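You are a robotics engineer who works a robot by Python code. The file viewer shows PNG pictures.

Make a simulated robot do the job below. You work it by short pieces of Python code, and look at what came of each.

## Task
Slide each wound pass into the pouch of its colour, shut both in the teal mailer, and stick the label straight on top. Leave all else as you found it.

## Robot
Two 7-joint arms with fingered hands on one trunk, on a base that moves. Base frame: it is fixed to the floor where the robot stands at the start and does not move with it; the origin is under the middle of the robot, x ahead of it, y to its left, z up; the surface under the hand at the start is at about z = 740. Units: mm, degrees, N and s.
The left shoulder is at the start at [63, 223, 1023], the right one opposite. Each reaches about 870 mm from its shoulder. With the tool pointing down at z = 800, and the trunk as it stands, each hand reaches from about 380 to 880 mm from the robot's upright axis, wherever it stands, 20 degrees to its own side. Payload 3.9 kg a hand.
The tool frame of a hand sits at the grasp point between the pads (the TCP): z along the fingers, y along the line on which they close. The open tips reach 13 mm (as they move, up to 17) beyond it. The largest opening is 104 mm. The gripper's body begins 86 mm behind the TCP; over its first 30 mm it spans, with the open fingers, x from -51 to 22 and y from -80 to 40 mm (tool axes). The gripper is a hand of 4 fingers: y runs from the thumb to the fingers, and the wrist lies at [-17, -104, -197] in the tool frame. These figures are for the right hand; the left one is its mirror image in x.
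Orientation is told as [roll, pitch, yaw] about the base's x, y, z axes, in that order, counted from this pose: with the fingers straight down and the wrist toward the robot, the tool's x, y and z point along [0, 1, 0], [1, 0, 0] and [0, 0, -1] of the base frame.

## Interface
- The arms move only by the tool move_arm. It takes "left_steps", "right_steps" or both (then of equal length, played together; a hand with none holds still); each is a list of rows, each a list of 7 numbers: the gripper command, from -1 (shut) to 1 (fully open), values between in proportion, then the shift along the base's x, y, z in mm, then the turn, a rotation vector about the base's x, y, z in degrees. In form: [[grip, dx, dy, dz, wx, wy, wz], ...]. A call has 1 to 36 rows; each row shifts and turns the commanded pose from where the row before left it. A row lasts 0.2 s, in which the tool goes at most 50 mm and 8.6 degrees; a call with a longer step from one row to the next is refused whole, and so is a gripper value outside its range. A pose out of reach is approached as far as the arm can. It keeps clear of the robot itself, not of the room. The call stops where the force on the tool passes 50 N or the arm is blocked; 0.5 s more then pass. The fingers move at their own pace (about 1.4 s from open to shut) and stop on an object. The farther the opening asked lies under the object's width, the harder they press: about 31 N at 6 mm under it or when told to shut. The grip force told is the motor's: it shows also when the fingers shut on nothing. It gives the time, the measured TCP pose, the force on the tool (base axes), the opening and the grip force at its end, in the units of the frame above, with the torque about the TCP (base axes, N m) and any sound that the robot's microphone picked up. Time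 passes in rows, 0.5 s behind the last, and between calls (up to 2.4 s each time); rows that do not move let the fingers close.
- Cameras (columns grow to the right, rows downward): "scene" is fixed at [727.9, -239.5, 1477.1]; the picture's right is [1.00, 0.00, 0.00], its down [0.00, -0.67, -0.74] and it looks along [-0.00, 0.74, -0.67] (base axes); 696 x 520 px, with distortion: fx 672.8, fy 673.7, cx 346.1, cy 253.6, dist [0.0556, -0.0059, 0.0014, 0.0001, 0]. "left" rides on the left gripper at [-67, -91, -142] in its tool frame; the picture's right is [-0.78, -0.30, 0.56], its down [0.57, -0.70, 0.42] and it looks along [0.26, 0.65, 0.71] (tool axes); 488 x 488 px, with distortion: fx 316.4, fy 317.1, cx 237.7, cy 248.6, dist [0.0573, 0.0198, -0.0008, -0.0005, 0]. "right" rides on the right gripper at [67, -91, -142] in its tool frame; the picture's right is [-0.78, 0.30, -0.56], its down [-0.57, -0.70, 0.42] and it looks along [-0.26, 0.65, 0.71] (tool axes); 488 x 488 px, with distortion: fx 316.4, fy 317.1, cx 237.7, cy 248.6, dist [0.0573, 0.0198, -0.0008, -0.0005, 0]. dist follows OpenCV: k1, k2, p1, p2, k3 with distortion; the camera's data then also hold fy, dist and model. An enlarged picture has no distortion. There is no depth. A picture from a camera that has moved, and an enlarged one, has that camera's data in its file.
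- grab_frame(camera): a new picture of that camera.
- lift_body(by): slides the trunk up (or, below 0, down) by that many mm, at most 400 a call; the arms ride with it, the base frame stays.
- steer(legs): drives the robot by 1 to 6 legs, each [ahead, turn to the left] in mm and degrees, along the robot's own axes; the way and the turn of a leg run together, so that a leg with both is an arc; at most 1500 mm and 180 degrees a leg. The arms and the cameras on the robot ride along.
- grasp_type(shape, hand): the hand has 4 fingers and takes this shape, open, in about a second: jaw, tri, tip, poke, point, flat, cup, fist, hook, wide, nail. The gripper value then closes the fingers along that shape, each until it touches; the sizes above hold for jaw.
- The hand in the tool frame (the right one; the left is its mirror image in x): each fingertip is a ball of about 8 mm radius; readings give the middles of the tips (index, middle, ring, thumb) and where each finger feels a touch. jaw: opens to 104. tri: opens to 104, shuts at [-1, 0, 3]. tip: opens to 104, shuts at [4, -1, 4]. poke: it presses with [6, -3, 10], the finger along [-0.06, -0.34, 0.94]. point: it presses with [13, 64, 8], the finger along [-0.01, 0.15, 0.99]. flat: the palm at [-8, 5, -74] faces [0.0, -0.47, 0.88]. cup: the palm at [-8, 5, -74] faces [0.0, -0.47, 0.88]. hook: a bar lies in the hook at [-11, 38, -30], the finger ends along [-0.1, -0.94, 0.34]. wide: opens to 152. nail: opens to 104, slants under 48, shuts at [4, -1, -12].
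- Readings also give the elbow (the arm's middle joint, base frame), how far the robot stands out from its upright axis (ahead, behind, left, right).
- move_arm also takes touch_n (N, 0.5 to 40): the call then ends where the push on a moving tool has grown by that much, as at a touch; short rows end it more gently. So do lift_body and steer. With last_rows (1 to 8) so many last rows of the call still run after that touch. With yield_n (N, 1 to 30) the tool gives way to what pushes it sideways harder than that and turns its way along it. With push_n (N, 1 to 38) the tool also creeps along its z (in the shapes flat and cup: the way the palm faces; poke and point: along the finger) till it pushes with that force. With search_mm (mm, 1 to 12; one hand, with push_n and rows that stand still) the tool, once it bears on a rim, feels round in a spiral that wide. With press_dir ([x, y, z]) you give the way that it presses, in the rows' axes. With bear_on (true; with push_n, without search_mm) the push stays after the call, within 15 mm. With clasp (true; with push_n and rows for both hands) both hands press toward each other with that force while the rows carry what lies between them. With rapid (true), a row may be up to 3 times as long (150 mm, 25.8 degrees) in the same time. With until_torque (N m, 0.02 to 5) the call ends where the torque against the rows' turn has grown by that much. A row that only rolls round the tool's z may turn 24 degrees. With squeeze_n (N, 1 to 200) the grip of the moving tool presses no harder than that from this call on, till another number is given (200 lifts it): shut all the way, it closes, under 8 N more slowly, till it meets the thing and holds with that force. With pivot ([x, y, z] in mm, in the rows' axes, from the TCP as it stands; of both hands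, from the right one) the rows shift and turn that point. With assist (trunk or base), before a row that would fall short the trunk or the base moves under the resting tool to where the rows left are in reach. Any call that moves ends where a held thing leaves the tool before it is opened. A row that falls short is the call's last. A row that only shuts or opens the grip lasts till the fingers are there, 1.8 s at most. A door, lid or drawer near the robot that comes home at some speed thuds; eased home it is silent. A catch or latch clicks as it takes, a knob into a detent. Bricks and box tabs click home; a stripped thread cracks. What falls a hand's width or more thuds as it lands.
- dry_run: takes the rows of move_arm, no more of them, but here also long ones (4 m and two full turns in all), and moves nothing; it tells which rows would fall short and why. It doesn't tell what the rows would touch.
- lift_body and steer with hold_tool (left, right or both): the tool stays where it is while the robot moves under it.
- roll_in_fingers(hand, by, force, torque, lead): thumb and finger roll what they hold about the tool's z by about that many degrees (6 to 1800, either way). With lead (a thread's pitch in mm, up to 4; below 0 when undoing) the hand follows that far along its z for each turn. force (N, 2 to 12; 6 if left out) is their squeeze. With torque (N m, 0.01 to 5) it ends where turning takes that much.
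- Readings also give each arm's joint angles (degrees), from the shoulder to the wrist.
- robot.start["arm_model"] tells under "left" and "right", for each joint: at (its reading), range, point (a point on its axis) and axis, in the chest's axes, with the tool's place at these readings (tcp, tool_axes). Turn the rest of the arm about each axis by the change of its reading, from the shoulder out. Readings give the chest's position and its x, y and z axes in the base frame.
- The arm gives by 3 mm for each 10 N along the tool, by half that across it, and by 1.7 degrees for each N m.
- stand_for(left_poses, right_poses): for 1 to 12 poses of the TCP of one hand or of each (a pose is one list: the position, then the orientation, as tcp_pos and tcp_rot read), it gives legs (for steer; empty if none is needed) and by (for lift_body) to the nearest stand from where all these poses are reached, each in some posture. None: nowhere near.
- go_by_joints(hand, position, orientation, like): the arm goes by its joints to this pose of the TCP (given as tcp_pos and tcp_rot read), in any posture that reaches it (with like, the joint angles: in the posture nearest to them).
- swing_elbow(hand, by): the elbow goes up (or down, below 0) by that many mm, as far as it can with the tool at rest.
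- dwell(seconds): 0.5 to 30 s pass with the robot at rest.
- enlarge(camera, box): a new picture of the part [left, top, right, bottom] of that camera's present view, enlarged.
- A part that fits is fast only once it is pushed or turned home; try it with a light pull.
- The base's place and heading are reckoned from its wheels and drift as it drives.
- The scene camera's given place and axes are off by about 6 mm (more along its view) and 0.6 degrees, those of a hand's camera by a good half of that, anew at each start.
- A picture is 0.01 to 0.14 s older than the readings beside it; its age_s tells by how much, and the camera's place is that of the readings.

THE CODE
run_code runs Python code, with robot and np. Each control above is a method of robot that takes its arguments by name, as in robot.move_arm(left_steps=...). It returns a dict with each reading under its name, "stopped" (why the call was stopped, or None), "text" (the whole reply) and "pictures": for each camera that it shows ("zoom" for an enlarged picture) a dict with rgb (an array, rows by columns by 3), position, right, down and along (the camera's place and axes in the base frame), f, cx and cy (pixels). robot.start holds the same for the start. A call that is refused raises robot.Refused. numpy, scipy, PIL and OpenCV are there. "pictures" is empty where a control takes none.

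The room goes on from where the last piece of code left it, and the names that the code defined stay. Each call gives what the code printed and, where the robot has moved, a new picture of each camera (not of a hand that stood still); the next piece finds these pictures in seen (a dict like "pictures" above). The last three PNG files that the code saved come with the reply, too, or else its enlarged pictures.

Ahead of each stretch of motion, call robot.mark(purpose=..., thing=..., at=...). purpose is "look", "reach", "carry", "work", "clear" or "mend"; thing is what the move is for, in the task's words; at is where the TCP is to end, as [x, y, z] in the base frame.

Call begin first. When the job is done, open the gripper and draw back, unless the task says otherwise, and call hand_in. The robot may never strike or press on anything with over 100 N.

Request:
begin()

```text
The code runs in /workdir/runs/start0.
time: 0.0
left_tcp_pos: [357.0, 490.0, 918.1]
left_tcp_rot: [0.0, 0.1, 0.0]
left_force: [-0.6, 0.7, 0.6]
left_wrist_torque: [0.01, 0.0, 0.02]
left_width: 103.8
left_grip_force: 0.0
left_shape: jaw
left_fingertips: [[-11.3, 58.7, 2.9], [10.9, 60.5, 4.7], [34.9, 59.5, 0.3], [-0.1, -59.9, 0.5]]
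left_joint angles: [-18.9, 51.0, 55.1, 134.8, 74.5, -99.8, 7.5]
left_elbow: [5.6, 457.9, 864.1]
right_tcp_pos: [502.4, 56.7, 876.3]
right_tcp_rot: [0.0, -0.1, 0.1]
right_force: [0.6, -0.6, 0.2]
right_wrist_torque: [0.02, 0.03, 0.04]
right_width: 103.4
right_grip_force: 0.0
right_shape: jaw
right_fingertips: [[12.0, 59.2, 2.9], [-11.1, 60.5, 4.4], [-34.5, 58.7, -0.1], [0.1, -60.2, 0.3]]
right_joint angles: [87.7, 40.1, -65.5, 103.7, -120.3, 90.2, -100.4]
right_elbow: [367.6, -299.1, 1067.3]
trunk travel left (down, up): [-475.0, 465.0]
robot x, y, heading: [-4.4, 0.4, -0.0]
stands out: [579.0, 235.0, 545.0, 359.0]
chest position: [-0.4, -0.5, 1021.7]
chest axes: [[1.0, 0.0, -0.0001], [0.0, 1.0, -0.0002], [0.0001, 0.0002, 1.0]]
at 0 s; pictures: scene, right, left
```

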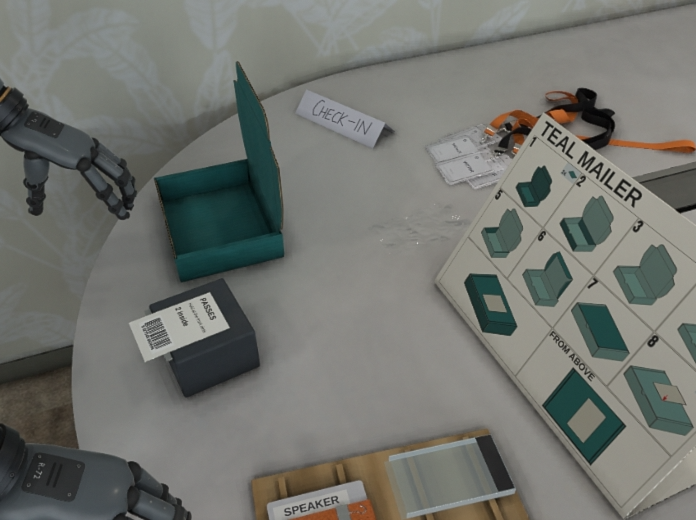

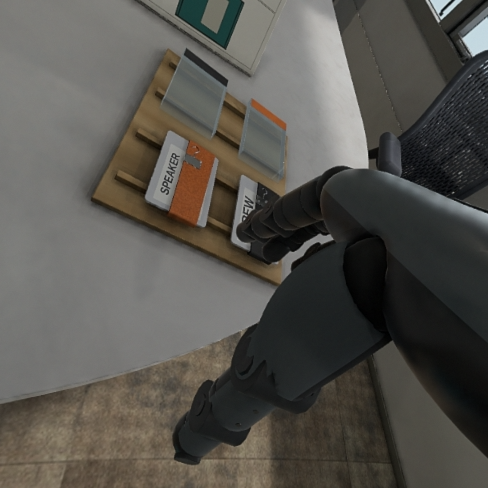

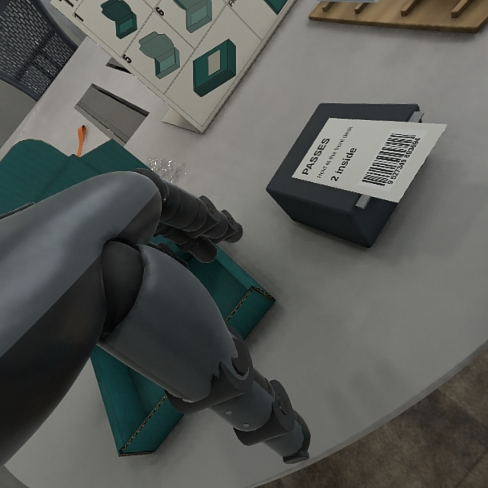

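```python
from PIL import Image
import cv2
print(robot.start.keys())
for k,v in robot.start['pictures'].items():
    print(k,{a:(b if a!='rgb' else b.shape) for a,b in v.items()})
def save(p,name):
    Image.fromarray(p['rgb']).save(name)
z=robot.enlarge(camera='scene',box=[430,100,696,366]); print(z['text'])
save(z['pictures']['zoom'],'a.png')
z=robot.enlarge(camera='scene',box=[440,270,696,520])
save(z['pictures']['zoom'],'b.png')
z=robot.enlarge(camera='scene',box=[110,50,340,290])
save(z['pictures']['zoom'],'c.png')
print({a:(b if a!='rgb' else b.shape) for a,b in z['pictures']['zoom'].items()})
```

```text
dict_keys(['stopped', 'text', 'time', 'left_tcp_pos', 'left_tcp_rot', 'left_force', 'left_wrist_torque', 'left_width', 'left_grip_force', 'left_shape', 'left_fingertips', 'left_joint angles', 'left_elbow', 'right_tcp_pos', 'right_tcp_rot', 'right_force', 'right_wrist_torque', 'right_width', 'right_grip_force', 'right_shape', 'right_fingertips', 'right_joint angles', 'right_elbow', 'trunk travel left (down, up)', 'robot x, y, heading', 'stands out', 'chest position', 'chest axes', 'pictures', 'arm_model'])
scene {'position': array([ 727.9, -239.5, 1477.1]), 'right': array([1.    , 0.0011, 0.    ]), 'down': array([ 7.000e-04, -6.698e-01, -7.426e-01]), 'along': array([-0.0008,  0.7426, -0.6698]), 'f': 672.8, 'cx': 346.1, 'cy': 253.6, 'fy': 673.7, 'dist': array([ 0.0556, -0.0059,  0.0014,  0.0001,  0.    ]), 'model': 'radial', 'age_s': 0.038, 'rgb': (520, 696, 3)}
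right {'position': array([ 411.4,  124.4, 1018.4]), 'right': array([ 0.2969, -0.7764,  0.556 ]), 'down': array([-0.7017, -0.5722, -0.4245]), 'along': array([ 0.6477, -0.2641, -0.7146]), 'f': 316.4, 'cx': 237.7, 'cy': 248.6, 'fy': 317.1, 'dist': array([ 0.0573,  0.0198, -0.0008, -0.0005,  0.    ]), 'model': 'radial', 'age_s': 0.029, 'rgb': (488, 488, 3)}
left {'position': array([ 266.8,  422. , 1060.9]), 'right': array([-0.2971, -0.7754, -0.5572]), 'down': array([-0.7005,  0.5736, -0.4246]), 'along': array([ 0.6488,  0.2642, -0.7136]), 'f': 316.4, 'cx': 237.7, 'cy': 248.6, 'fy': 317.1, 'dist': array([ 0.0573,  0.0198, -0.0008, -0.0005,  0.    ]), 'model': 'radial', 'age_s': 0.045, 'rgb': (488, 488, 3)}
1.95 times; it has an f, cx and cy of its own
{'position': array([ 727.9, -239.5, 1477.1]), 'right': array([1.    , 0.0011, 0.    ]), 'down': array([ 7.000e-04, -6.698e-01, -7.426e-01]), 'along': array([-0.0008,  0.7426, -0.6698]), 'f': 1456.4, 'cx': 608.3, 'cy': 438.4, 'age_s': 0.038, 'rgb': (517, 696, 3)}
at 0 s; pictures: a.png, b.png, c.png
```

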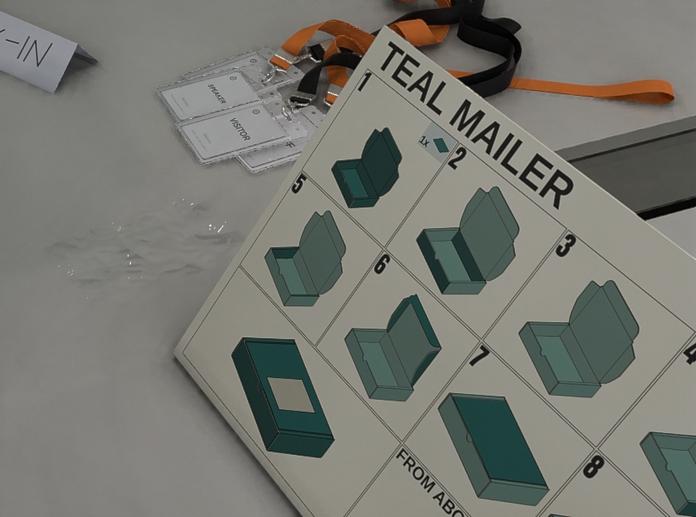

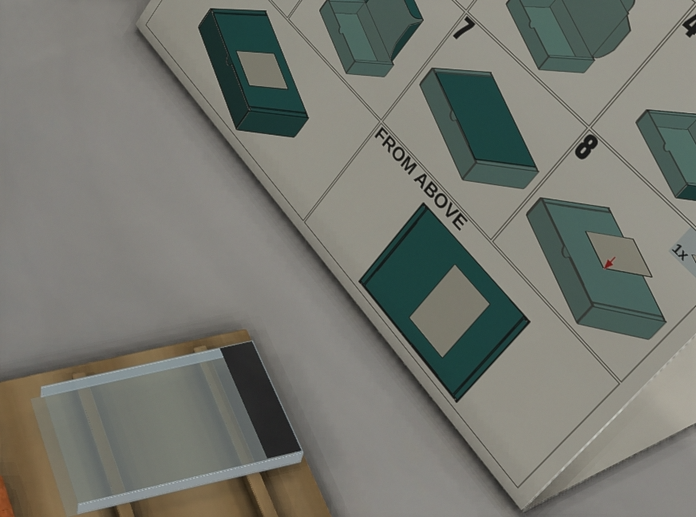

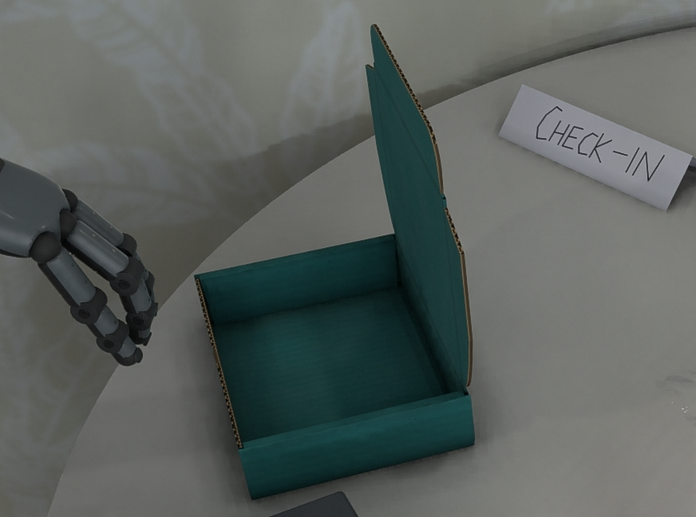

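```python
def zoom(cam,box,name):
    z=robot.enlarge(camera=cam,box=box); p=z['pictures']['zoom']; save(p,name); return p
Z={}
Z['r1']=zoom('right',[85,40,305,290],'a.png')
Z['r2']=zoom('right',[135,115,235,235],'b.png')
Z['r3']=zoom('right',[150,40,300,190],'c.png')
```

```text
at 0 s; pictures: a.png, b.png, c.png
```

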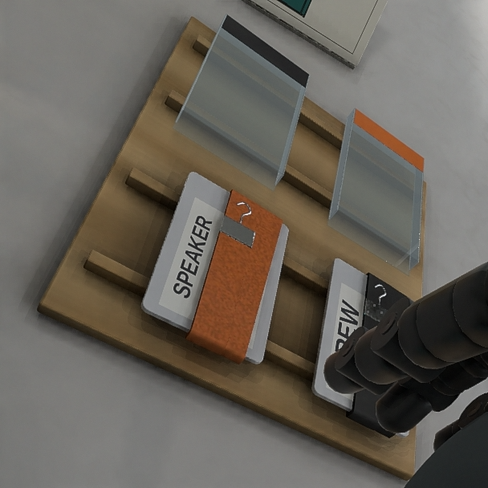

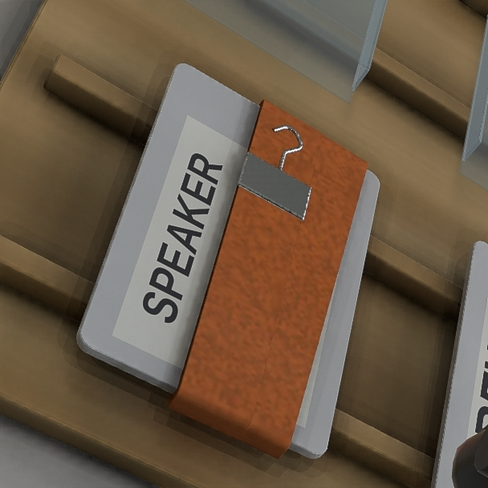

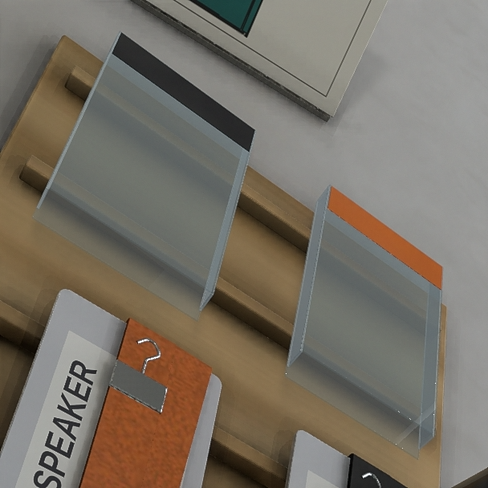

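```python
Z['s1']=zoom('scene',[245,420,400,520],'a.png')
Z['s2']=zoom('scene',[375,415,535,520],'b.png')
Z['s3']=zoom('scene',[115,265,275,405],'c.png')
```

```text
at 0 s; pictures: a.png, b.png, c.png
```

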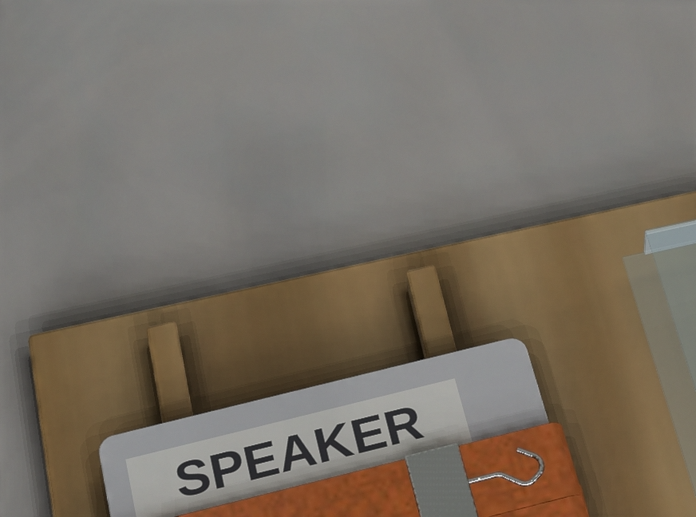

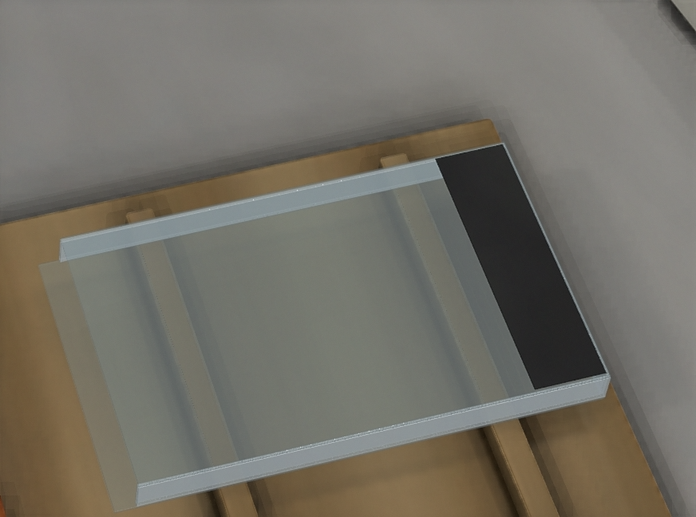

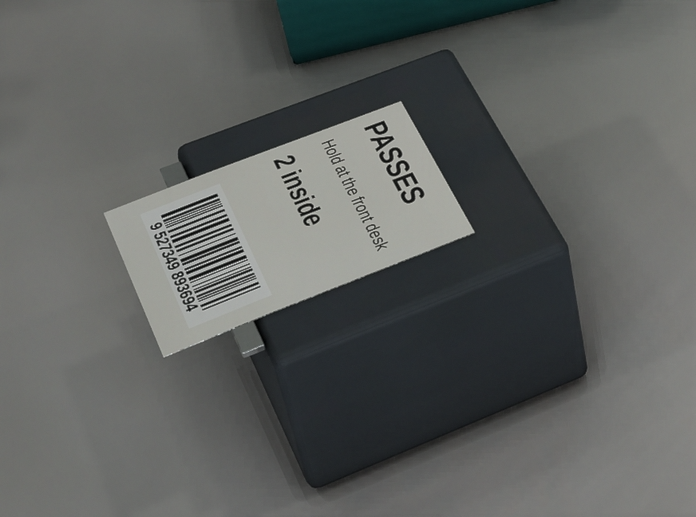

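```python
from scipy.spatial.transform import Rotation as Rot
np.set_printoptions(precision=1,suppress=True,linewidth=150)
def ray(p,u,v):
    f=p['f']; fy=p.get('fy',f)
    if 'dist' in p and p['dist'] is not None:
        K=np.array([[f,0,p['cx']],[0,fy,p['cy']],[0,0,1.]])
        x,y=cv2.undistortPoints(np.array([[[u,v]]],float),K,np.array(p['dist'],float))[0,0]
    else:
        x,y=(u-p['cx'])/f,(v-p['cy'])/fy
    d=np.array(p['along'])+x*np.array(p['right'])+y*np.array(p['down'])
    return np.array(p['position'],float),d/np.linalg.norm(d)
def onz(p,u,v,z):
    o,d=ray(p,u,v); return o+d*(z-o[2])/d[2]
def tri(*obs):
    A=np.zeros((3,3));b=np.zeros(3);R=[]
    for p,u,v in obs:
        o,d=ray(p,u,v);M=np.eye(3)-np.outer(d,d);A+=M;b+=M@o;R.append((o,M))
    X=np.linalg.solve(A,b)
    return X,np.array([np.linalg.norm(M@(X-o)) for o,M in R])
def proj(p,X):
    X=np.atleast_2d(np.array(X,float))-np.array(p['position'])
    c=np.stack([X@p['right'],X@p['down'],X@p['along']],1)
    x=c[:,0]/c[:,2];y=c[:,1]/c[:,2]
    if 'dist' in p and p['dist'] is not None:
        k1,k2,p1,p2,k3=p['dist'];r2=x*x+y*y;k=1+k1*r2+k2*r2**2+k3*r2**3
        x,y=x*k+2*p1*x*y+p2*(r2+2*x*x),y*k+p1*(r2+2*y*y)+2*p2*x*y
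    return np.stack([p['f']*x+p['cx'],p.get('fy',p['f'])*y+p['cy']],1)
S0=robot.start['pictures']
print('tray corner near-left',tri((Z['s1'],30,336),(Z['r1'],39,306)))
print('tray corner far-left',tri((Z['s2'],492,120),(Z['r1'],192,17)))
print('rail1 end',tri((Z['s1'],176,322),(Z['r2'],-0,0)) if 0 else '')
print('rail2 top end near',tri((Z['s1'],408,268),(Z['r2'],50,82)))
print('rail2 top end far',tri((Z['s1'],436,265),(Z['r2'],62,55)))
print('speaker corner far-left',tri((Z['s1'],523,336),(Z['r2'],176,60)))
print('speaker corner near-left',tri((Z['s1'],99,438),(Z['r2'],74,345)))
print('black pouch far-left top',tri((Z['s2'],503,143),(Z['r3'],121,33)))
print('black pouch far-right top',tri((Z['s2'],607,374),(Z['r3'],254,130)))
print('black band left',tri((Z['s2'],435,159),(Z['r3'],112,54)))
print('black band right',tri((Z['s2'],535,389),(Z['r3'],250,153)))
print('lip left',tri((Z['s2'],39,264),(Z['r3'],33,218)))
print('lip right',tri((Z['s2'],115,511),(Z['r3'],197,318)))
Z['l1']=zoom('left',[255,80,455,260],'a.png')
Z['l2']=zoom('left',[0,130,300,470],'b.png')
Z['l3']=zoom('left',[60,0,300,140],'c.png')
```

```text
tray corner near-left (array([613. , 183.2, 727.9]), array([1.4, 1.4]))
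tray corner far-left (array([906.6, 248.1, 738.8]), array([0.8, 0.8]))
rail1 end 
rail2 top end near (array([714.5, 194.9, 741. ]), array([2.3, 2.3]))
rail2 top end far (array([722.5, 195.8, 743.8]), array([0.7, 0.7]))
speaker corner far-left (array([745.3, 171.3, 750.4]), array([0.8, 0.8]))
speaker corner near-left (array([636. , 143.8, 746. ]), array([2.2, 2.2]))
black pouch far-left top (array([903.1, 225.6, 761.2]), array([1., 1.]))
black pouch far-right top (array([918.9, 154.7, 761.9]), array([1.6, 1.6]))
black band left (array([883.4, 220.7, 761. ]), array([0.8, 0.8]))
black band right (array([899. , 149.7, 762.4]), array([2., 2.]))
lip left (array([772.6, 196.6, 746.8]), array([0.8, 0.8]))
lip right (array([788.9, 124. , 748.7]), array([1.4, 1.4]))
at 0 s; pictures: a.png, b.png, c.png
```

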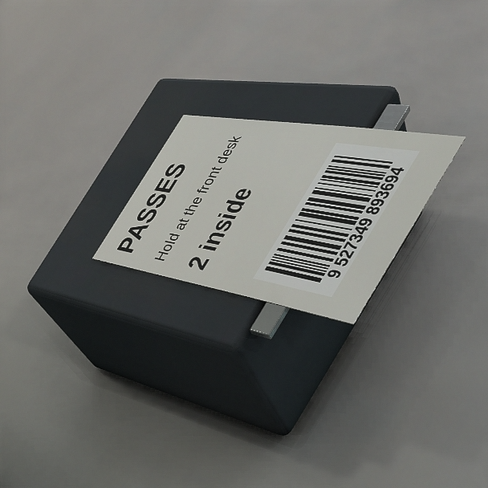

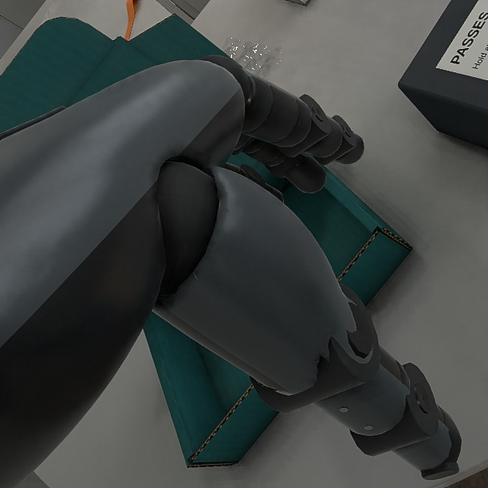

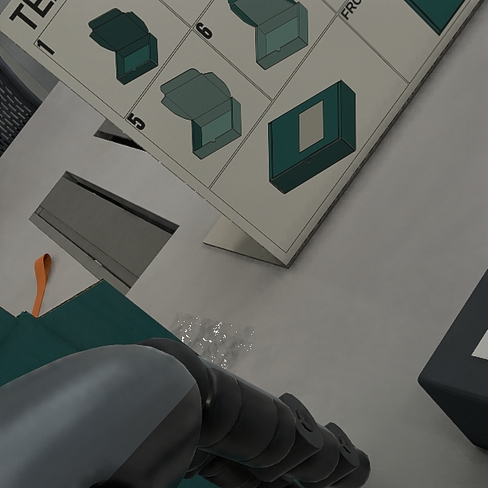

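```python
zoom('scene',[500,235,610,320],'a.png')
zoom('scene',[560,290,696,440],'b.png')
zoom('scene',[590,220,696,320],'c.png')
```

```text
at 0 s; pictures: a.png, b.png, c.png
```

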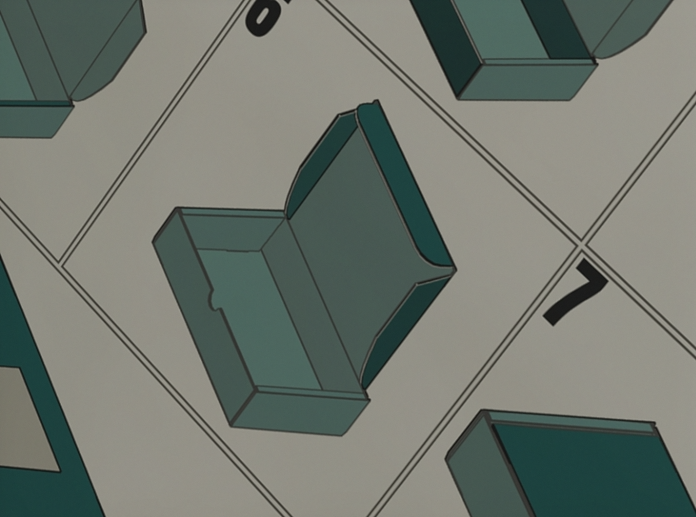

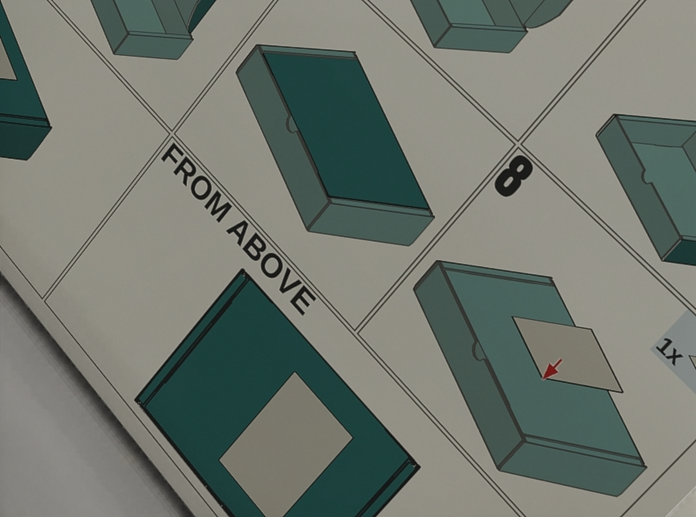

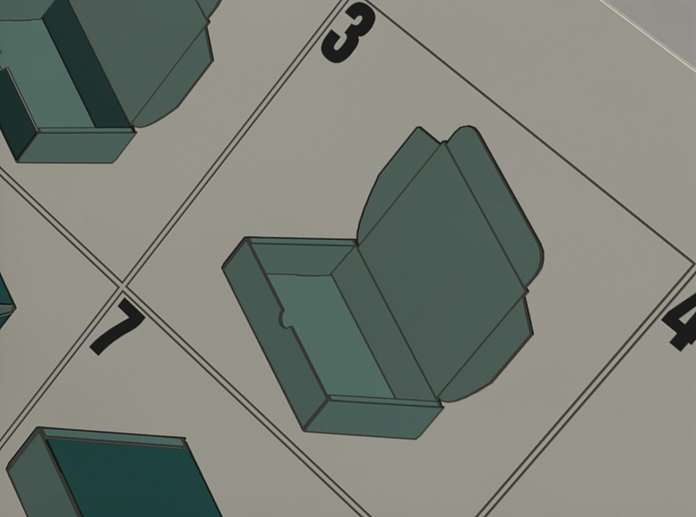

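```python
Z['b1']=zoom('scene',[145,150,295,290],'a.png')
Z['b2']=zoom('scene',[200,55,320,195],'b.png')
zoom('scene',[450,255,545,345],'c.png')
```

```text
at 0 s; pictures: a.png, b.png, c.png
```

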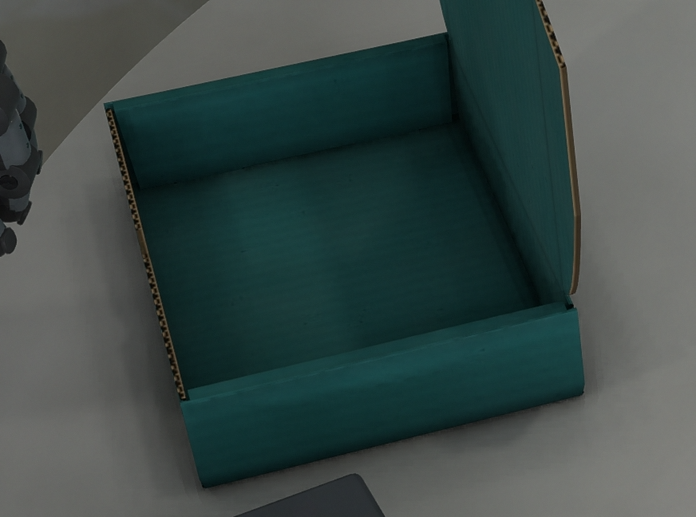

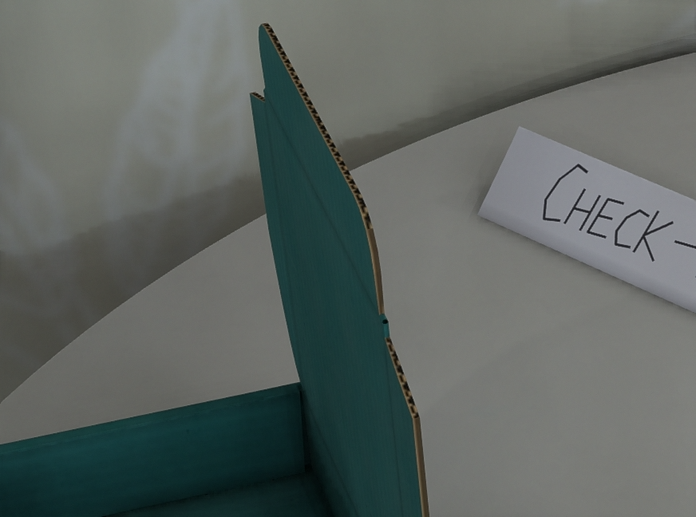

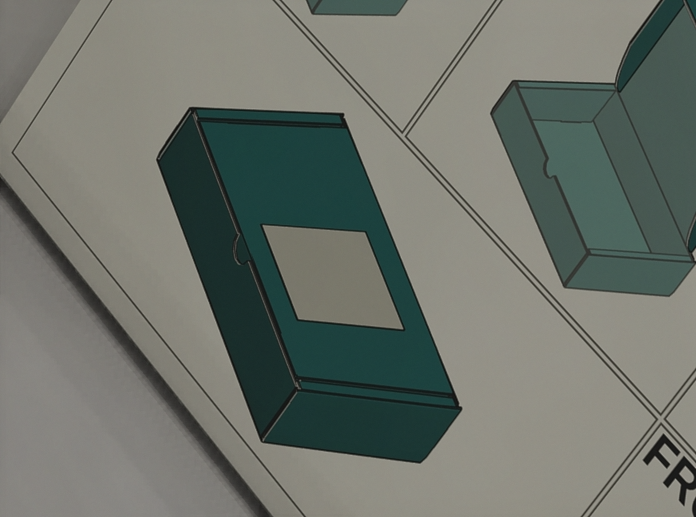

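```python
print('box FR top',tri((Z['b1'],182,401),(Z['l2'],378,228)))
print('box FR bot',tri((Z['b1'],202,487),(Z['l2'],412,248)))
print('box FL top',tri((Z['b1'],106,103),(Z['l2'],188,465)))
print('label A (near-left)',tri((Z['s3'],104,212),(Z['l1'],354,324)))
print('label B (near-right)',tri((Z['s3'],163,357),(Z['l1'],465,136)))
print('label C (far-right)',tri((Z['s3'],474,233),(Z['l1'],183,115)))
print('label D (far-left)',tri((Z['s3'],402,101),(Z['l1'],92,259)))
print('bar R',tri((Z['s3'],243,353),(Z['l1'],411,105)))
print('bar L',tri((Z['s3'],160,167),(Z['l1'],271,335)))
print('disp far-left top',tri((Z['s3'],450,50),(Z['l1'],27,288)))
Z['l4']=zoom('left',[0,130,150,280],'a.png')
Z['l5']=zoom('left',[190,240,290,340],'b.png')
Z['l6']=zoom('left',[85,360,195,470],'c.png')
```

```text
box FR top (array([464.4, 527.8, 776.1]), array([1.3, 1.3]))
box FR bot (array([464.1, 526.6, 725.5]), array([0.1, 0.1]))
box FL top (array([383.3, 754.6, 769.1]), array([4.1, 4.1]))
label A (near-left) (array([435.4, 367.2, 803.4]), array([3., 3.]))
label B (near-right) (array([472.4, 298.2, 806.6]), array([3.2, 3.2]))
label C (far-right) (array([573.2, 354.5, 808.7]), array([0.8, 0.8]))
label D (far-left) (array([537.1, 423.7, 806. ]), array([0.3, 0.3]))
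bar R (array([499.4, 299.4, 806.9]), array([3.3, 3.3]))
bar L (array([451.1, 389.7, 803.4]), array([2.6, 2.6]))
disp far-left top (array([550.9, 455.1, 803.2]), array([0.4, 0.4]))
at 0 s; pictures: a.png, b.png, c.png
```

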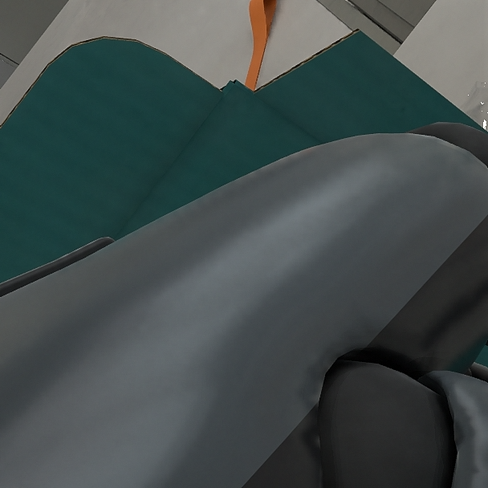

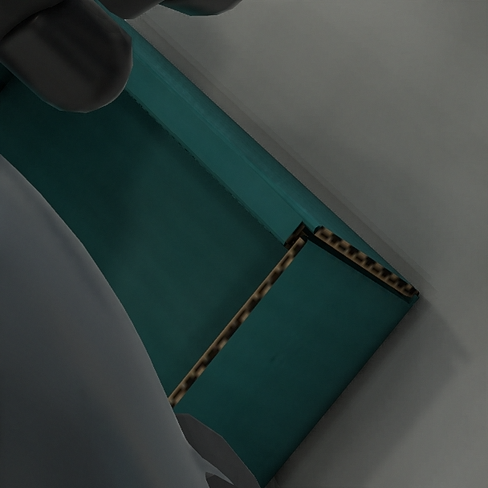

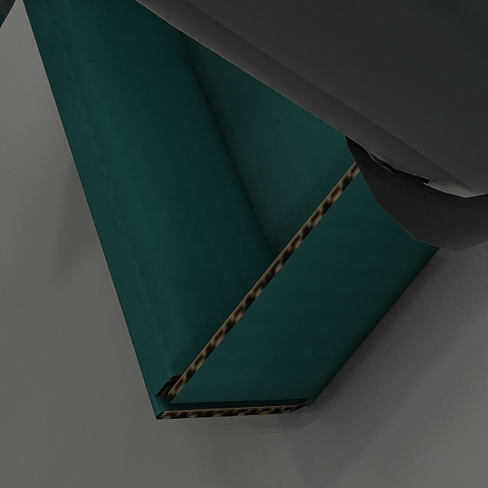

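```python
s=S0['scene'];r=S0['right'];l=S0['left']
zt=726
print('edge scene',[onz(s,u,v,zt)[:2] for u,v in [(78,440),(72,390),(75,330),(90,270),(120,220),(170,165),(230,118),(300,84),(400,57),(550,28),(690,7)]])
print('edge right',[onz(r,u,v,zt)[:2] for u,v in [(0,402),(80,383),(160,360),(240,331),(368,150),(355,90),(335,10)]])
print('edge left',[onz(l,u,v,zt)[:2] for u,v in [(488,361),(400,413),(330,455),(270,483)]])
print('wall base',onz(s,0,385,0),onz(s,70,368,0))
print('right wall base',onz(r,375,370,0),onz(r,400,470,0))
print('sign corners',[onz(s,u,v,zt)[:2] for u,v in [(435,283),(630,518)]])
print('checkin',[onz(s,u,v,zt)[:2] for u,v in [(296,114),(374,148)]])
print('tray',[onz(r,u,v,737)[:2] for u,v in [(92,198),(168,49),(288,133),(283,283)]])
print(robot.start['arm_model'])
print(robot.start['text'])
```

```text
edge scene [array([388.7, 242.2]), array([357.5, 318.9]), array([329.1, 425.9]), array([314.5, 553.7]), array([330.5, 680.9]), array([384.8, 849.6]), array([ 478.4, 1025.2]), array([ 620.2, 1175.7]), array([ 858.2, 1311.7]), array([1258.3, 1472.8]), array([1660.9, 1595.5])]
edge right [array([436.6, 130.4]), array([465.2,  93.2]), array([508.6,  43.9]), array([578.2, -24.5]), array([1210.9, -204.2]), array([1459.9, -129.7]), array([1896.3,   27.9])]
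edge left [array([315.7, 388.7]), array([308.2, 468.5]), array([302.7, 541.6]), array([303.8, 608.7])]
wall base [-194.2  876.9    0. ] [-28.3 931.7   0. ]
right wall base [ 1227.  -1169.4     0. ] [  867.7 -1317.      0. ]
sign corners [array([868.2, 523.8]), array([1053.1,  141.9])]
checkin [array([ 618.4, 1042.5]), array([782.9, 910.6])]
tray [array([606.2, 180. ]), array([908.2, 247.9]), array([974.2,  17.6]), array([665.1, -56.2])]
{'left': {'at': [-18.86, 51.0, 55.05, 134.78, 74.47, -99.76, 7.48], 'range': [[-66.0, 170.0], [-23.0, 147.0], [-147.0, 147.0], [2.0, 144.0], [-164.0, 164.0], [-115.0, 115.0], [-172.0, 172.0]], 'point': [[69.9, 153.4, 0.1], [63.2, 222.6, 1.2], [39.9, 288.9, -49.7], [6.1, 460.7, -155.4], [88.9, 475.0, -79.8], [252.6, 506.4, 92.7], [285.7, 506.3, 48.7]], 'axis': [[0.0, -0.9553, -0.2957], [0.9464, 0.0956, -0.3086], [0.2685, -0.7641, 0.5866], [0.6728, -0.2871, -0.6819], [-0.6785, 0.1282, -0.7234], [-0.1041, -0.9915, -0.078], [-0.6017, 0.0003, 0.7987]], 'slides': [False, False, False, False, False, False, False], 'tcp': [357.0, 489.5, -103.9], 'tool_axes': [[0.0001, 1.0, -0.0003], [1.0, -0.0001, -0.0001], [-0.0001, -0.0003, -1.0]]}, 'right': {'at': [87.68, 40.1, -65.54, 103.66, -120.27, 90.15, -100.44], 'range': [[-66.0, 170.0], [-23.0, 147.0], [-147.0, 147.0], [2.0, 144.0], [-164.0, 164.0], [-115.0, 115.0], [-172.0, 172.0]], 'point': [[69.9, -153.7, 0.1], [90.4, -217.4, 18.9], [170.2, -250.6, 25.8], [367.6, -300.8, 45.8], [412.4, -198.1, 61.2], [397.2, 41.0, 50.6], [430.3, 41.0, 6.7]], 'axis': [[0.0, -0.9554, 0.2954], [-0.0404, -0.2951, -0.9546], [0.9203, -0.383, 0.0794], [-0.1243, -0.0938, 0.9878], [0.143, 0.9834, 0.1114], [-0.7853, 0.1812, -0.5919], [0.6019, 0.0003, -0.7985]], 'slides': [False, False, False, False, False, False, False], 'tcp':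 [501.7, 57.8, -145.9], 'tool_axes': [[-0.0002, 1.0, 0.0002], [1.0, 0.0002, 0.0002], [0.0002, 0.0002, -1.0]]}}
time: 0.0
left_tcp_pos: [357.0, 490.0, 918.1]
left_tcp_rot: [0.0, 0.1, 0.0]
left_force: [-0.6, 0.7, 0.6]
left_wrist_torque: [0.01, 0.0, 0.02]
left_width: 103.8
left_grip_force: 0.0
left_shape: jaw
left_fingertips: [[-11.3, 58.7, 2.9], [10.9, 60.5, 4.7], [34.9, 59.5, 0.3], [-0.1, -59.9, 0.5]]
left_joint angles: [-18.9, 51.0, 55.1, 134.8, 74.5, -99.8, 7.5]
left_elbow: [5.6, 457.9, 864.1]
right_tcp_pos: [502.4, 56.7, 876.3]
right_tcp_rot: [0.0, -0.1, 0.1]
right_force: [0.6, -0.6, 0.2]
right_wrist_torque: [0.02, 0.03, 0.04]
right_width: 103.4
right_grip_force: 0.0
right_shape: jaw
right_fingertips: [[12.0, 59.2, 2.9], [-11.1, 60.5, 4.4], [-34.5, 58.7, -0.1], [0.1, -60.2, 0.3]]
right_joint angles: [87.7, 40.1, -65.5, 103.7, -120.3, 90.2, -100.4]
right_elbow: [367.6, -299.1, 1067.3]
trunk travel left (down, up): [-475.0, 465.0]
robot x, y, heading: [-4.4, 0.4, -0.0]
stands out: [579.0, 235.0, 545.0, 359.0]
chest position: [-0.4, -0.5, 1021.7]
chest axes: [[1.0, 0.0, -0.0001], [0.0, 1.0, -0.0002], [0.0001, 0.0002, 1.0]]
at 0 s; pictures: none, as the robot has not moved
```

```python
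from scipy.optimize import least_squares
R0=np.array([[0,1,0],[1,0,0],[0,0,-1.]]).T
def Rof(rpy): return Rot.from_euler('xyz',rpy,degrees=True).as_matrix()@R0
def rpyof(R): return Rot.from_matrix(R@R0.T).as_euler('xyz',degrees=True)
AM=robot.start['arm_model']
def fk(h,q,allp=False):
    m=AM[h];R=np.eye(3);t=np.zeros(3);pts=[]
    for i in range(7):
        a=np.array(m['axis'][i]);a/=np.linalg.norm(a);p=np.array(m['point'][i])
        pts.append(R@p+t)
        Ri=Rot.from_rotvec(a*np.radians(q[i]-m['at'][i])).as_matrix()
        t=R@(p-Ri@p)+t;R=R@Ri
    P=R@np.array(m['tcp'])+t;RR=R@np.array(m['tool_axes']).T
    return (P,RR,np.array(pts)) if allp else (P,RR)
def ik(h,P,R,q0,w=0.02):
    lo,hi=np.array(AM[h]['range']).T;q0=np.clip(q0,lo+2.1,hi-2.1)
    def f(q):
        p,r=fk(h,q);return np.r_[p-P,np.degrees(Rot.from_matrix(r@R.T).as_rotvec())*3,w*(q-q0)]
    s=least_squares(f,q0,bounds=(lo+2,hi-2),max_nfev=60)
    return s.x,np.linalg.norm(s.fun[:6])
def tochest(P,R,st):
    x,y,hd,z=st;Rz=Rot.from_euler('z',hd,degrees=True).as_matrix()
    return Rz.T@(np.array(P)-[x,y,z]),Rz.T@R
for nm,pts,z,im in [('speaker',[(176,60),(74,345),(325,462),(383,175)],749,'r2'),('blackpouch top',[(121,33),(254,130),(214,288),(38,205)],761,'r3'),('orange top',[(331,186),(442,266),(434,421),(303,349)],761,'r3'),('crew',[(335,258),(312,392)],749,'r1')]:
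    Q=np.array([onz(Z[im],u,v,z) for u,v in pts]);print(nm,Q[:,:2].tolist(),np.linalg.norm(Q-np.roll(Q,-1,0),axis=1))
print(robot.stand_for(left_poses=[[850,175,755,0,0,-77],[873,63,755,0,0,-77],[500,670,790,0,0,20]],right_poses=[[690,120,750,0,0,102],[710,10,750,0,0,102]]))
print(robot.stand_for(left_poses=[[850,175,755,0,0,-77],[873,63,755,0,0,-77]],right_poses=[[690,120,750,0,0,102],[710,10,750,0,0,102]]))
```

```text
speaker [[746.378282649332, 170.7483923033932], [631.9505293327418, 141.72280306678005], [650.238790399326, 70.78848205627304], [767.1739609863286, 99.93198028603868]] [118.1  73.3 120.5  73.8]
blackpouch top [[902.2658715050005, 224.6445566247476], [918.8041413226305, 153.45594306069242], [794.1942820398153, 124.49993796339716], [761.2003433784798, 194.20929115603826]] [ 73.1 127.9  77.1 144.3]
orange top [[929.4766894757171, 108.09464792310642], [946.9637335893307, 36.55549543985083], [826.8449853121791, 9.2416487707479], [802.3034459127146, 79.4072594705805]] [ 73.6 123.2  74.3 130.4]
crew [[771.2767660276659, 62.24083434348587], [656.7649179279791, 37.001863293536005]] [117.3 117.3]
{'stopped': None, 'text': 'legs: [[300.0, 0.0]]\nby: 0.0', 'legs': [[300.0, 0.0]], 'by': 0.0, 'pictures': {}}
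{'stopped': None, 'text': 'legs: [[300.0, 0.0]]\nby: 0.0', 'legs': [[300.0, 0.0]], 'by': 0.0, 'pictures': {}}
at 0 s; pictures: scene
```

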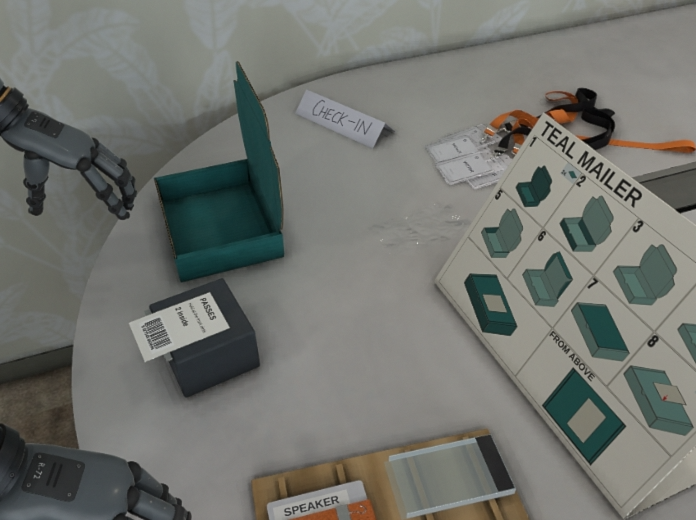

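```python
edge=np.array([(330,681),(308,560),(310,468),(325,400),(357,319),(389,242),(437,130),(465,93),(509,44),(578,-25),(700,-105),(850,-165)])
def dedge(p):
    p=np.array(p[:2],float);d=[]
    for a,b in zip(edge[:-1],edge[1:]):
        t=np.clip((p-a)@(b-a)/((b-a)@(b-a)),0,1);d.append(np.linalg.norm(a+t*(b-a)-p))
    return min(d)
qL=np.array(robot.start['left_joint angles']);qR=np.array(robot.start['right_joint angles'])
rng=np.random.default_rng(0)
def bestik(h,P,R,st,n=6,q0=None):
    p,r=tochest(P,R,st);lo,hi=np.array(AM[h]['range']).T;out=[]
    seeds=([q0] if q0 is not None else [])+[qL if h=='left' else qR]+[rng.uniform(lo,hi) for _ in range(n)]
    for s_ in seeds:
        q,e=ik(h,p,r,s_,w=0.002);out.append((e,q))
        if e<0.5: break
    return min(out,key=lambda a:a[0])
import time;t=time.time()
for st in [(200,0,0,1022),(150,150,-10,1022),(150,150,-25,1022),(220,0,-15,1022),(300,-100,0,1022),(300,-100,15,1022),(350,-150,20,1022),(400,-200,30,1022),(250,-50,0,950)]:
    res=[]
    for h,P,rpy in [('left',[855,178,755],[0,0,-77]),('left',[880,66,755],[0,0,-77]),('right',[690,120,750],[0,0,102]),('right',[710,10,750],[0,0,102])]:
        e,q=bestik(h,P,Rof(rpy),st,n=2);res.append(round(e))
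    print(st,round(dedge(st)),res,time.time()-t)
```

```text
(200, 0, 0, 1022) 270 [0, 0, 0, 0] 2.2152206897735596
(150, 150, -10, 1022) 256 [0, 0, 0, 0] 5.180859327316284
(150, 150, -25, 1022) 256 [0, 0, 0, 0] 8.384862661361694
(220, 0, -15, 1022) 253 [0, 0, 0, 0] 10.803024530410767
(300, -100, 0, 1022) 252 [0, 0, 0, 0] 14.778105735778809
(300, -100, 15, 1022) 252 [0, 0, 0, 0] 20.67740821838379
(350, -150, 20, 1022) 250 [0, 0, 0, 0] 29.763282299041748
(400, -200, 30, 1022) 250 [0, 0, 0, 0] 34.34016513824463
(250, -50, 0, 950) 258 [0, 0, 0, 0] 40.40212821960449
at 0 s; pictures: none, as the robot has not moved
```

```python
for nm,u,v in [('FR',182,401),('BR',578,306),('BL',447,32),('FL',106,103)]:
    print(nm,onz(Z['b1'],u,v,774))
print('wing tip R',tri((Z['b2'],416,415),(Z['l4'],357,29)))
print('lid corner R',tri((Z['b2'],386,320),(Z['l4'],233,81)))
print('wing root R',tri((Z['b2'],388,340),(Z['l4'],255,91)))
print('flap top',tri((Z['b2'],353,180),(Z['l4'],60,58)))
def rows_between(P0,R0_,P1,R1,g0,g1=None,n=None,vmax=45,wmax=8):
    P0=np.array(P0,float);P1=np.array(P1,float);rv=Rot.from_matrix(R1@R0_.T).as_rotvec(degrees=True)
    if n is None: n=max(1,int(np.ceil(max(np.linalg.norm(P1-P0)/vmax,np.linalg.norm(rv)/wmax))))
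    g1=g0 if g1 is None else g1
    return [[float(g0+(g1-g0)*(i+1)/n),*((P1-P0)/n).tolist(),*(rv/n).tolist()] for i in range(n)]
st=robot.start
for dx in (150,200):
  for tgt in ([855,178,760],[880,66,760]):
    a=rows_between(st['left_tcp_pos'],Rof(st['left_tcp_rot']),np.array(tgt)-[dx,0,0],Rof([0,0,-77]),1)
    print(dx,tgt,robot.dry_run(left_steps=a)['text'])
  for tgt in ([690,120,750],[710,10,750]):
    a=rows_between(st['right_tcp_pos'],Rof(st['right_tcp_rot']),np.array(tgt)-[dx,0,0],Rof([0,0,102]),1)
    print(dx,tgt,robot.dry_run(right_steps=a)['text'])
```

```text
FR [463.4 528.4 774. ]
BR [624.5 589.9 774. ]
BL [544.1 801.4 774. ]
FL [386.6 740.7 774. ]
wing tip R (array([631.3, 554.8, 930.1]), array([3.8, 3.8]))
lid corner R (array([617.9, 591.6, 950. ]), array([4.5, 4.5]))
wing root R (array([618.3, 589.9, 942.5]), array([5., 5.]))
flap top (array([606.5, 614.5, 994.6]), array([1.5, 1.5]))
150 [855, 178, 760] every row is in reach
left fingertips at the last pose, as now bent (base frame): [[706.0, 117.0, 757.0], [729.0, 121.0, 756.0], [752.0, 127.0, 760.0], [691.0, 236.0, 759.0]]
150 [880, 66, 760] every row is in reach
left fingertips at the last pose, as now bent (base frame): [[731.0, 5.0, 757.0], [754.0, 9.0, 756.0], [777.0, 15.0, 760.0], [716.0, 124.0, 759.0]]
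150 [690, 120, 750] right hand would fall short: row 8, 9, 10, 11, 12, 13 (row 8: joint 7 at its end (1 is at the shoulder); short by 6.0 mm and 4.0 degrees; another posture of the arm reaches the last pose; with assist the robot looks for a place from which the rows are in reach)
right fingertips at the last pose, as now bent (base frame): [[516.0, 177.0, 747.0], [538.0, 183.0, 746.0], [562.0, 187.0, 750.0], [552.0, 63.0, 749.0]]
150 [710, 10, 750] right hand would fall short: row 8, 9, 10, 11, 12, 13 (row 8: joint 7 at its end (1 is at the shoulder); short by 11.0 mm and 8.0 degrees; another posture of the arm reaches the last pose; with assist the robot looks for a place from which the rows are in reach)
right fingertips at the last pose, as now bent (base frame): [[535.0, 66.0, 747.0], [557.0, 72.0, 746.0], [581.0, 76.0, 750.0], [571.0, -48.0, 749.0]]
200 [855, 178, 760] every row is in reach
left fingertips at the last pose, as now bent (base frame): [[657.0, 117.0, 757.0], [679.0, 121.0, 756.0], [703.0, 127.0, 760.0], [642.0, 236.0, 759.0]]
200 [880, 66, 760] every row is in reach
left fingertips at the last pose, as now bent (base frame): [[681.0, 6.0, 757.0], [704.0, 10.0, 756.0], [727.0, 15.0, 760.0], [666.0, 124.0, 758.0]]
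200 [690, 120, 750] right hand would fall short: row 9, 10, 11, 12, 13 (row 9: joint 7 at its end (1 is at the shoulder); short by 11.0 mm and 8.0 degrees; another posture of the arm reaches the last pose; with assist the robot looks for a place from which the rows are in reach)
right fingertips at the last pose, as now bent (base frame): [[465.0, 177.0, 747.0], [487.0, 183.0, 746.0], [511.0, 187.0, 750.0], [501.0, 63.0, 749.0]]
200 [710, 10, 750] right hand would fall short: row 8, 9, 10, 11, 12, 13 (row 8: joint 7 at its end (1 is at the shoulder); short by 8.0 mm and 6.0 degrees; another posture of the arm reaches the last pose; with assist the robot looks for a place from which the rows are in reach)
right fingertips at the last pose, as now bent (base frame): [[486.0, 66.0, 747.0], [508.0, 72.0, 746.0], [532.0, 76.0, 750.0], [522.0, -48.0, 749.0]]
at 0 s; pictures: scene
```

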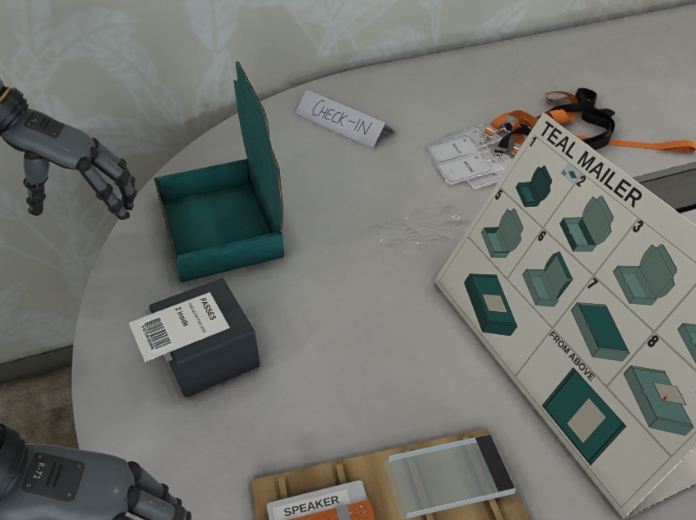

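```python
def sols(h,P,R,st,n=25):
    p,r=tochest(P,R,st);lo,hi=np.array(AM[h]['range']).T;out=[]
    for i in range(n):
        q,e=ik(h,p,r,rng.uniform(lo,hi),w=0.002)
        if e<0.5:
            el=fk(h,q,True)[2][3];Rz=Rot.from_euler('z',st[2],degrees=True).as_matrix()
            out.append((q,Rz@el+[st[0],st[1],st[3]],np.min(np.minimum(q-lo,hi-q))))
    return sorted(out,key=lambda a:(a[0][5]>0,a[1][2]))
stA=(170,0,0,1022)
for h,P,rpy in [('right',[700,5,750],[0,0,102]),('left',[860,180,755],[0,0,-77])]:
    print(h)
    for q,el,m in sols(h,P,Rof(rpy),stA): print(q.round(),el.round(),round(m))
```

```text
right
[ 42.  22. -30.  97.  73. -92. -46.] [ 465. -289.  839.] 23
[ 47.  31. -39.  97.  83. -83. -44.] [ 480. -323.  874.] 32
[ 52.  37. -47.  98.  90. -76. -44.] [ 490. -341.  905.] 39
[ 75.  49. -75.  98. 113. -55. -48.] [ 515. -357. 1018.] 46
[ 90.  49. -92.  96. 129. -46. -56.] [ 522. -339. 1077.] 35
[ 100.   46. -104.   94.  144.  -42.  -64.] [ 524. -314. 1117.] 20
[ 121.   27. -136.   82. -162.  -43. -100.] [ 515. -205. 1186.] 2
[ 121.   27. -136.   82. -162.  -43. -100.] [ 515. -205. 1186.] 2
[ 121.   27. -136.   82. -162.  -43. -100.] [ 515. -205. 1186.] 2
[ 121.   27. -136.   82. -162.  -43. -100.] [ 515. -205. 1186.] 2
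[ 124.   23. -143.   80. -151.  -46. -106.] [ 510. -181. 1191.] 4
[ 124.   22. -143.   80. -150.  -46. -106.] [ 510. -178. 1191.] 4
[  37.    2.   -2.   77. -135.  107.  105.] [ 444. -207.  808.] 8
[ 58.  39. -55.  75. -79.  72. 115.] [ 501. -340.  927.] 43
[ 65.  43. -67.  76. -68.  65. 113.] [ 509. -348.  962.] 50
[ 73.  46. -81.  78. -56.  58. 109.] [ 516. -350. 1001.] 57
[ 81.  48. -94.  79. -45.  52. 104.] [ 521. -346. 1035.] 53
[  86.   48. -101.   80.  -38.   49.  100.] [ 523. -340. 1055.] 46
left
[ 53.  25. -12.  60.  67. -90. -58.] [504. 297. 899.] 25
[  63.    1.   35.   51.   16. -102.  -77.] [520. 188. 911.] 13
[ 55.  31. -21.  61.  76. -86. -57.] [504. 317. 912.] 29
[  64.   -0.   38.   51.   13. -102.  -78.] [521. 184. 915.] 13
[ 57.  36. -32.  61.  86. -80. -56.] [504. 336. 931.] 35
[ 62.  43. -47.  61.  99. -73. -56.] [507. 353. 962.] 42
[ 75.  49. -71.  60. 121. -63. -60.] [ 514.  357. 1016.] 43
[ 103.   32. -145.   43. -161.  -60.  -91.] [ 542.  256. 1101.] 2
[ 103.   32. -145.   43. -161.  -60.  -91.] [ 542.  256. 1101.] 2
[ 103.   32. -144.   43. -162.  -60.  -91.] [ 542.  258. 1101.] 2
[ 103.   32. -144.   43. -162.  -60.  -91.] [ 542.  258. 1101.] 2
[ 62.  38. -43.  36. -80.  77. 101.] [514. 332. 952.] 34
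[ 63.  39. -48.  36. -75.  75. 101.] [514. 335. 957.] 34
[ 83.  -7. 105.  58. 134.  98.  65.] [533. 142. 972.] 16
[ 83.  -7. 105.  58. 134.  98.  65.] [533. 142. 972.] 16
[ 91.  -5. 121.  60. 120.  92.  60.] [ 538.  138. 1009.] 18
[  98.   42. -145.   52.   19.   56.   76.] [ 531.  312. 1086.] 2
at 0 s; pictures: none, as the robot has not moved
```

```python
from scipy.interpolate import PchipInterpolator
from scipy.spatial.transform import Slerp
ST=dict(robot.start); G={'left':1.0,'right':1.0}
KEYS=['tcp_pos','tcp_rot','force','wrist_torque','width','grip_force','fingertips','joint angles','elbow']
def upd(r,show=('left','right'),full=False):
    for k,v in r.items():
        if k not in('pictures','text'): ST[k]=v
    if full: print(r['text']);return r
    print('t',r.get('time'),'stopped:',r.get('stopped'))
    known=set()
    for ln in r['text'].split('\n'):
        k=ln.split(':')[0]
        if k.startswith('left_') or k.startswith('right_'):
            if k.split('_')[0] in show and not k.endswith('shape'): print('  ',ln)
        elif k not in('time','trunk travel left (down, up)','stands out','chest axes'): print('  ',ln)
    return r
def pose(h): return np.array(ST[h+'_tcp_pos'],float),Rof(ST[h+'_tcp_rot'])
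robot.mark(purpose='reach',thing='the CREW pass',at=[534,11,855])
r=upd(robot.go_by_joints(hand='right',position=[534,11,855],orientation=[0,0,102],like=[45,40,-50,115,90,-70,-44]),full=True)
```

```text
time: 5.5
left_tcp_pos: [357.1, 490.0, 917.9]
left_tcp_rot: [0.0, 0.1, 0.0]
left_force: [0.5, 0.2, -0.3]
left_wrist_torque: [-0.01, -0.02, 0.0]
left_width: 103.8
left_grip_force: 0.0
left_shape: jaw
left_fingertips: [[-11.3, 58.7, 2.9], [10.9, 60.5, 4.7], [34.9, 59.5, 0.3], [-0.1, -59.9, 0.5]]
left_joint angles: [-18.9, 50.9, 54.9, 134.8, 74.3, -99.7, 7.4]
left_elbow: [5.6, 457.9, 864.1]
right_tcp_pos: [533.7, 11.0, 854.7]
right_tcp_rot: [-0.2, -0.1, 102.2]
right_force: [-0.2, 0.1, -0.9]
right_wrist_torque: [0.01, 0.0, 0.0]
right_width: 103.5
right_grip_force: 0.0
right_shape: jaw
right_fingertips: [[12.0, 59.2, 2.9], [-11.1, 60.5, 4.4], [-35.1, 59.8, 0.0], [0.1, -60.2, 0.3]]
right_joint angles: [59.5, 36.1, -38.5, 98.7, 93.8, -85.7, -37.0]
right_elbow: [341.5, -330.9, 939.1]
trunk travel left (down, up): [-475.0, 465.0]
robot x, y, heading: [-4.4, 0.4, -0.0]
stands out: [621.0, 235.0, 545.0, 405.0]
chest position: [0.8, -0.5, 1023.5]
chest axes: [[1.0, 0.0, -0.0001], [0.0, 1.0, 0.0], [0.0001, 0.0, 1.0]]
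at 6 s; pictures: scene, right
```

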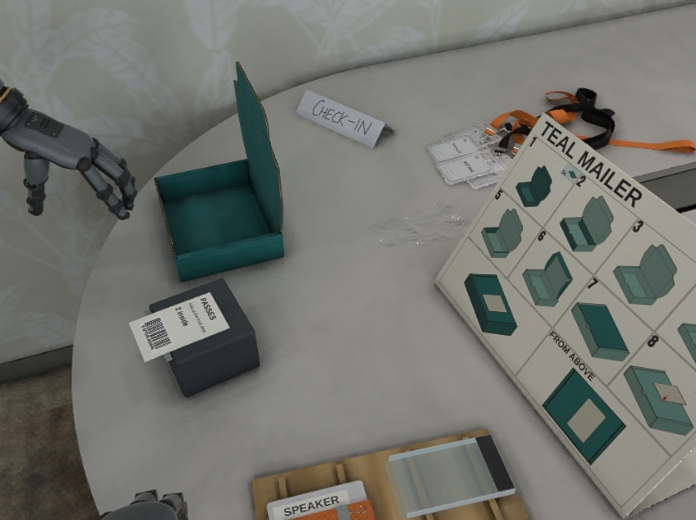

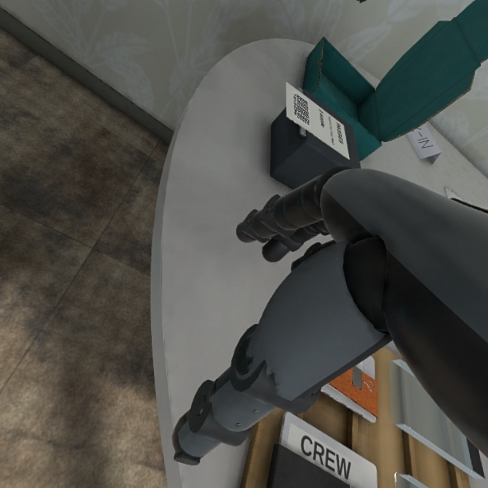

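```python
S1=dict(seen)
POSE={}
def zoom(cam,box,name=None):
    z=robot.enlarge(camera=cam,box=[float(b) for b in box]); p=dict(z['pictures']['zoom']); p['cam']=cam; p['t']=ST['time']
    if cam!='scene': p['tcp']=pose(cam)
    if name: save(p,name)
    return p
Z['r4']=zoom('right',[260,75,380,195],'a.png')
Z['r5']=zoom('right',[295,25,435,165],'b.png')
Z['r6']=zoom('right',[358,0,488,130],'c.png')
Z['r7']=zoom('right',[240,338,390,488])
Z['r8']=zoom('right',[348,348,488,488])
print('wall',[onz(S1['right'],u,v,0) for u,v in [(0,28),(80,82),(165,141)]])
```

```text
wall [array([-497.2,  796.4,    0. ]), array([-250.4,  894.1,   -0. ]), array([ 102.1, 1017.6,    0. ])]
at 6 s; pictures: a.png, b.png, c.png
```

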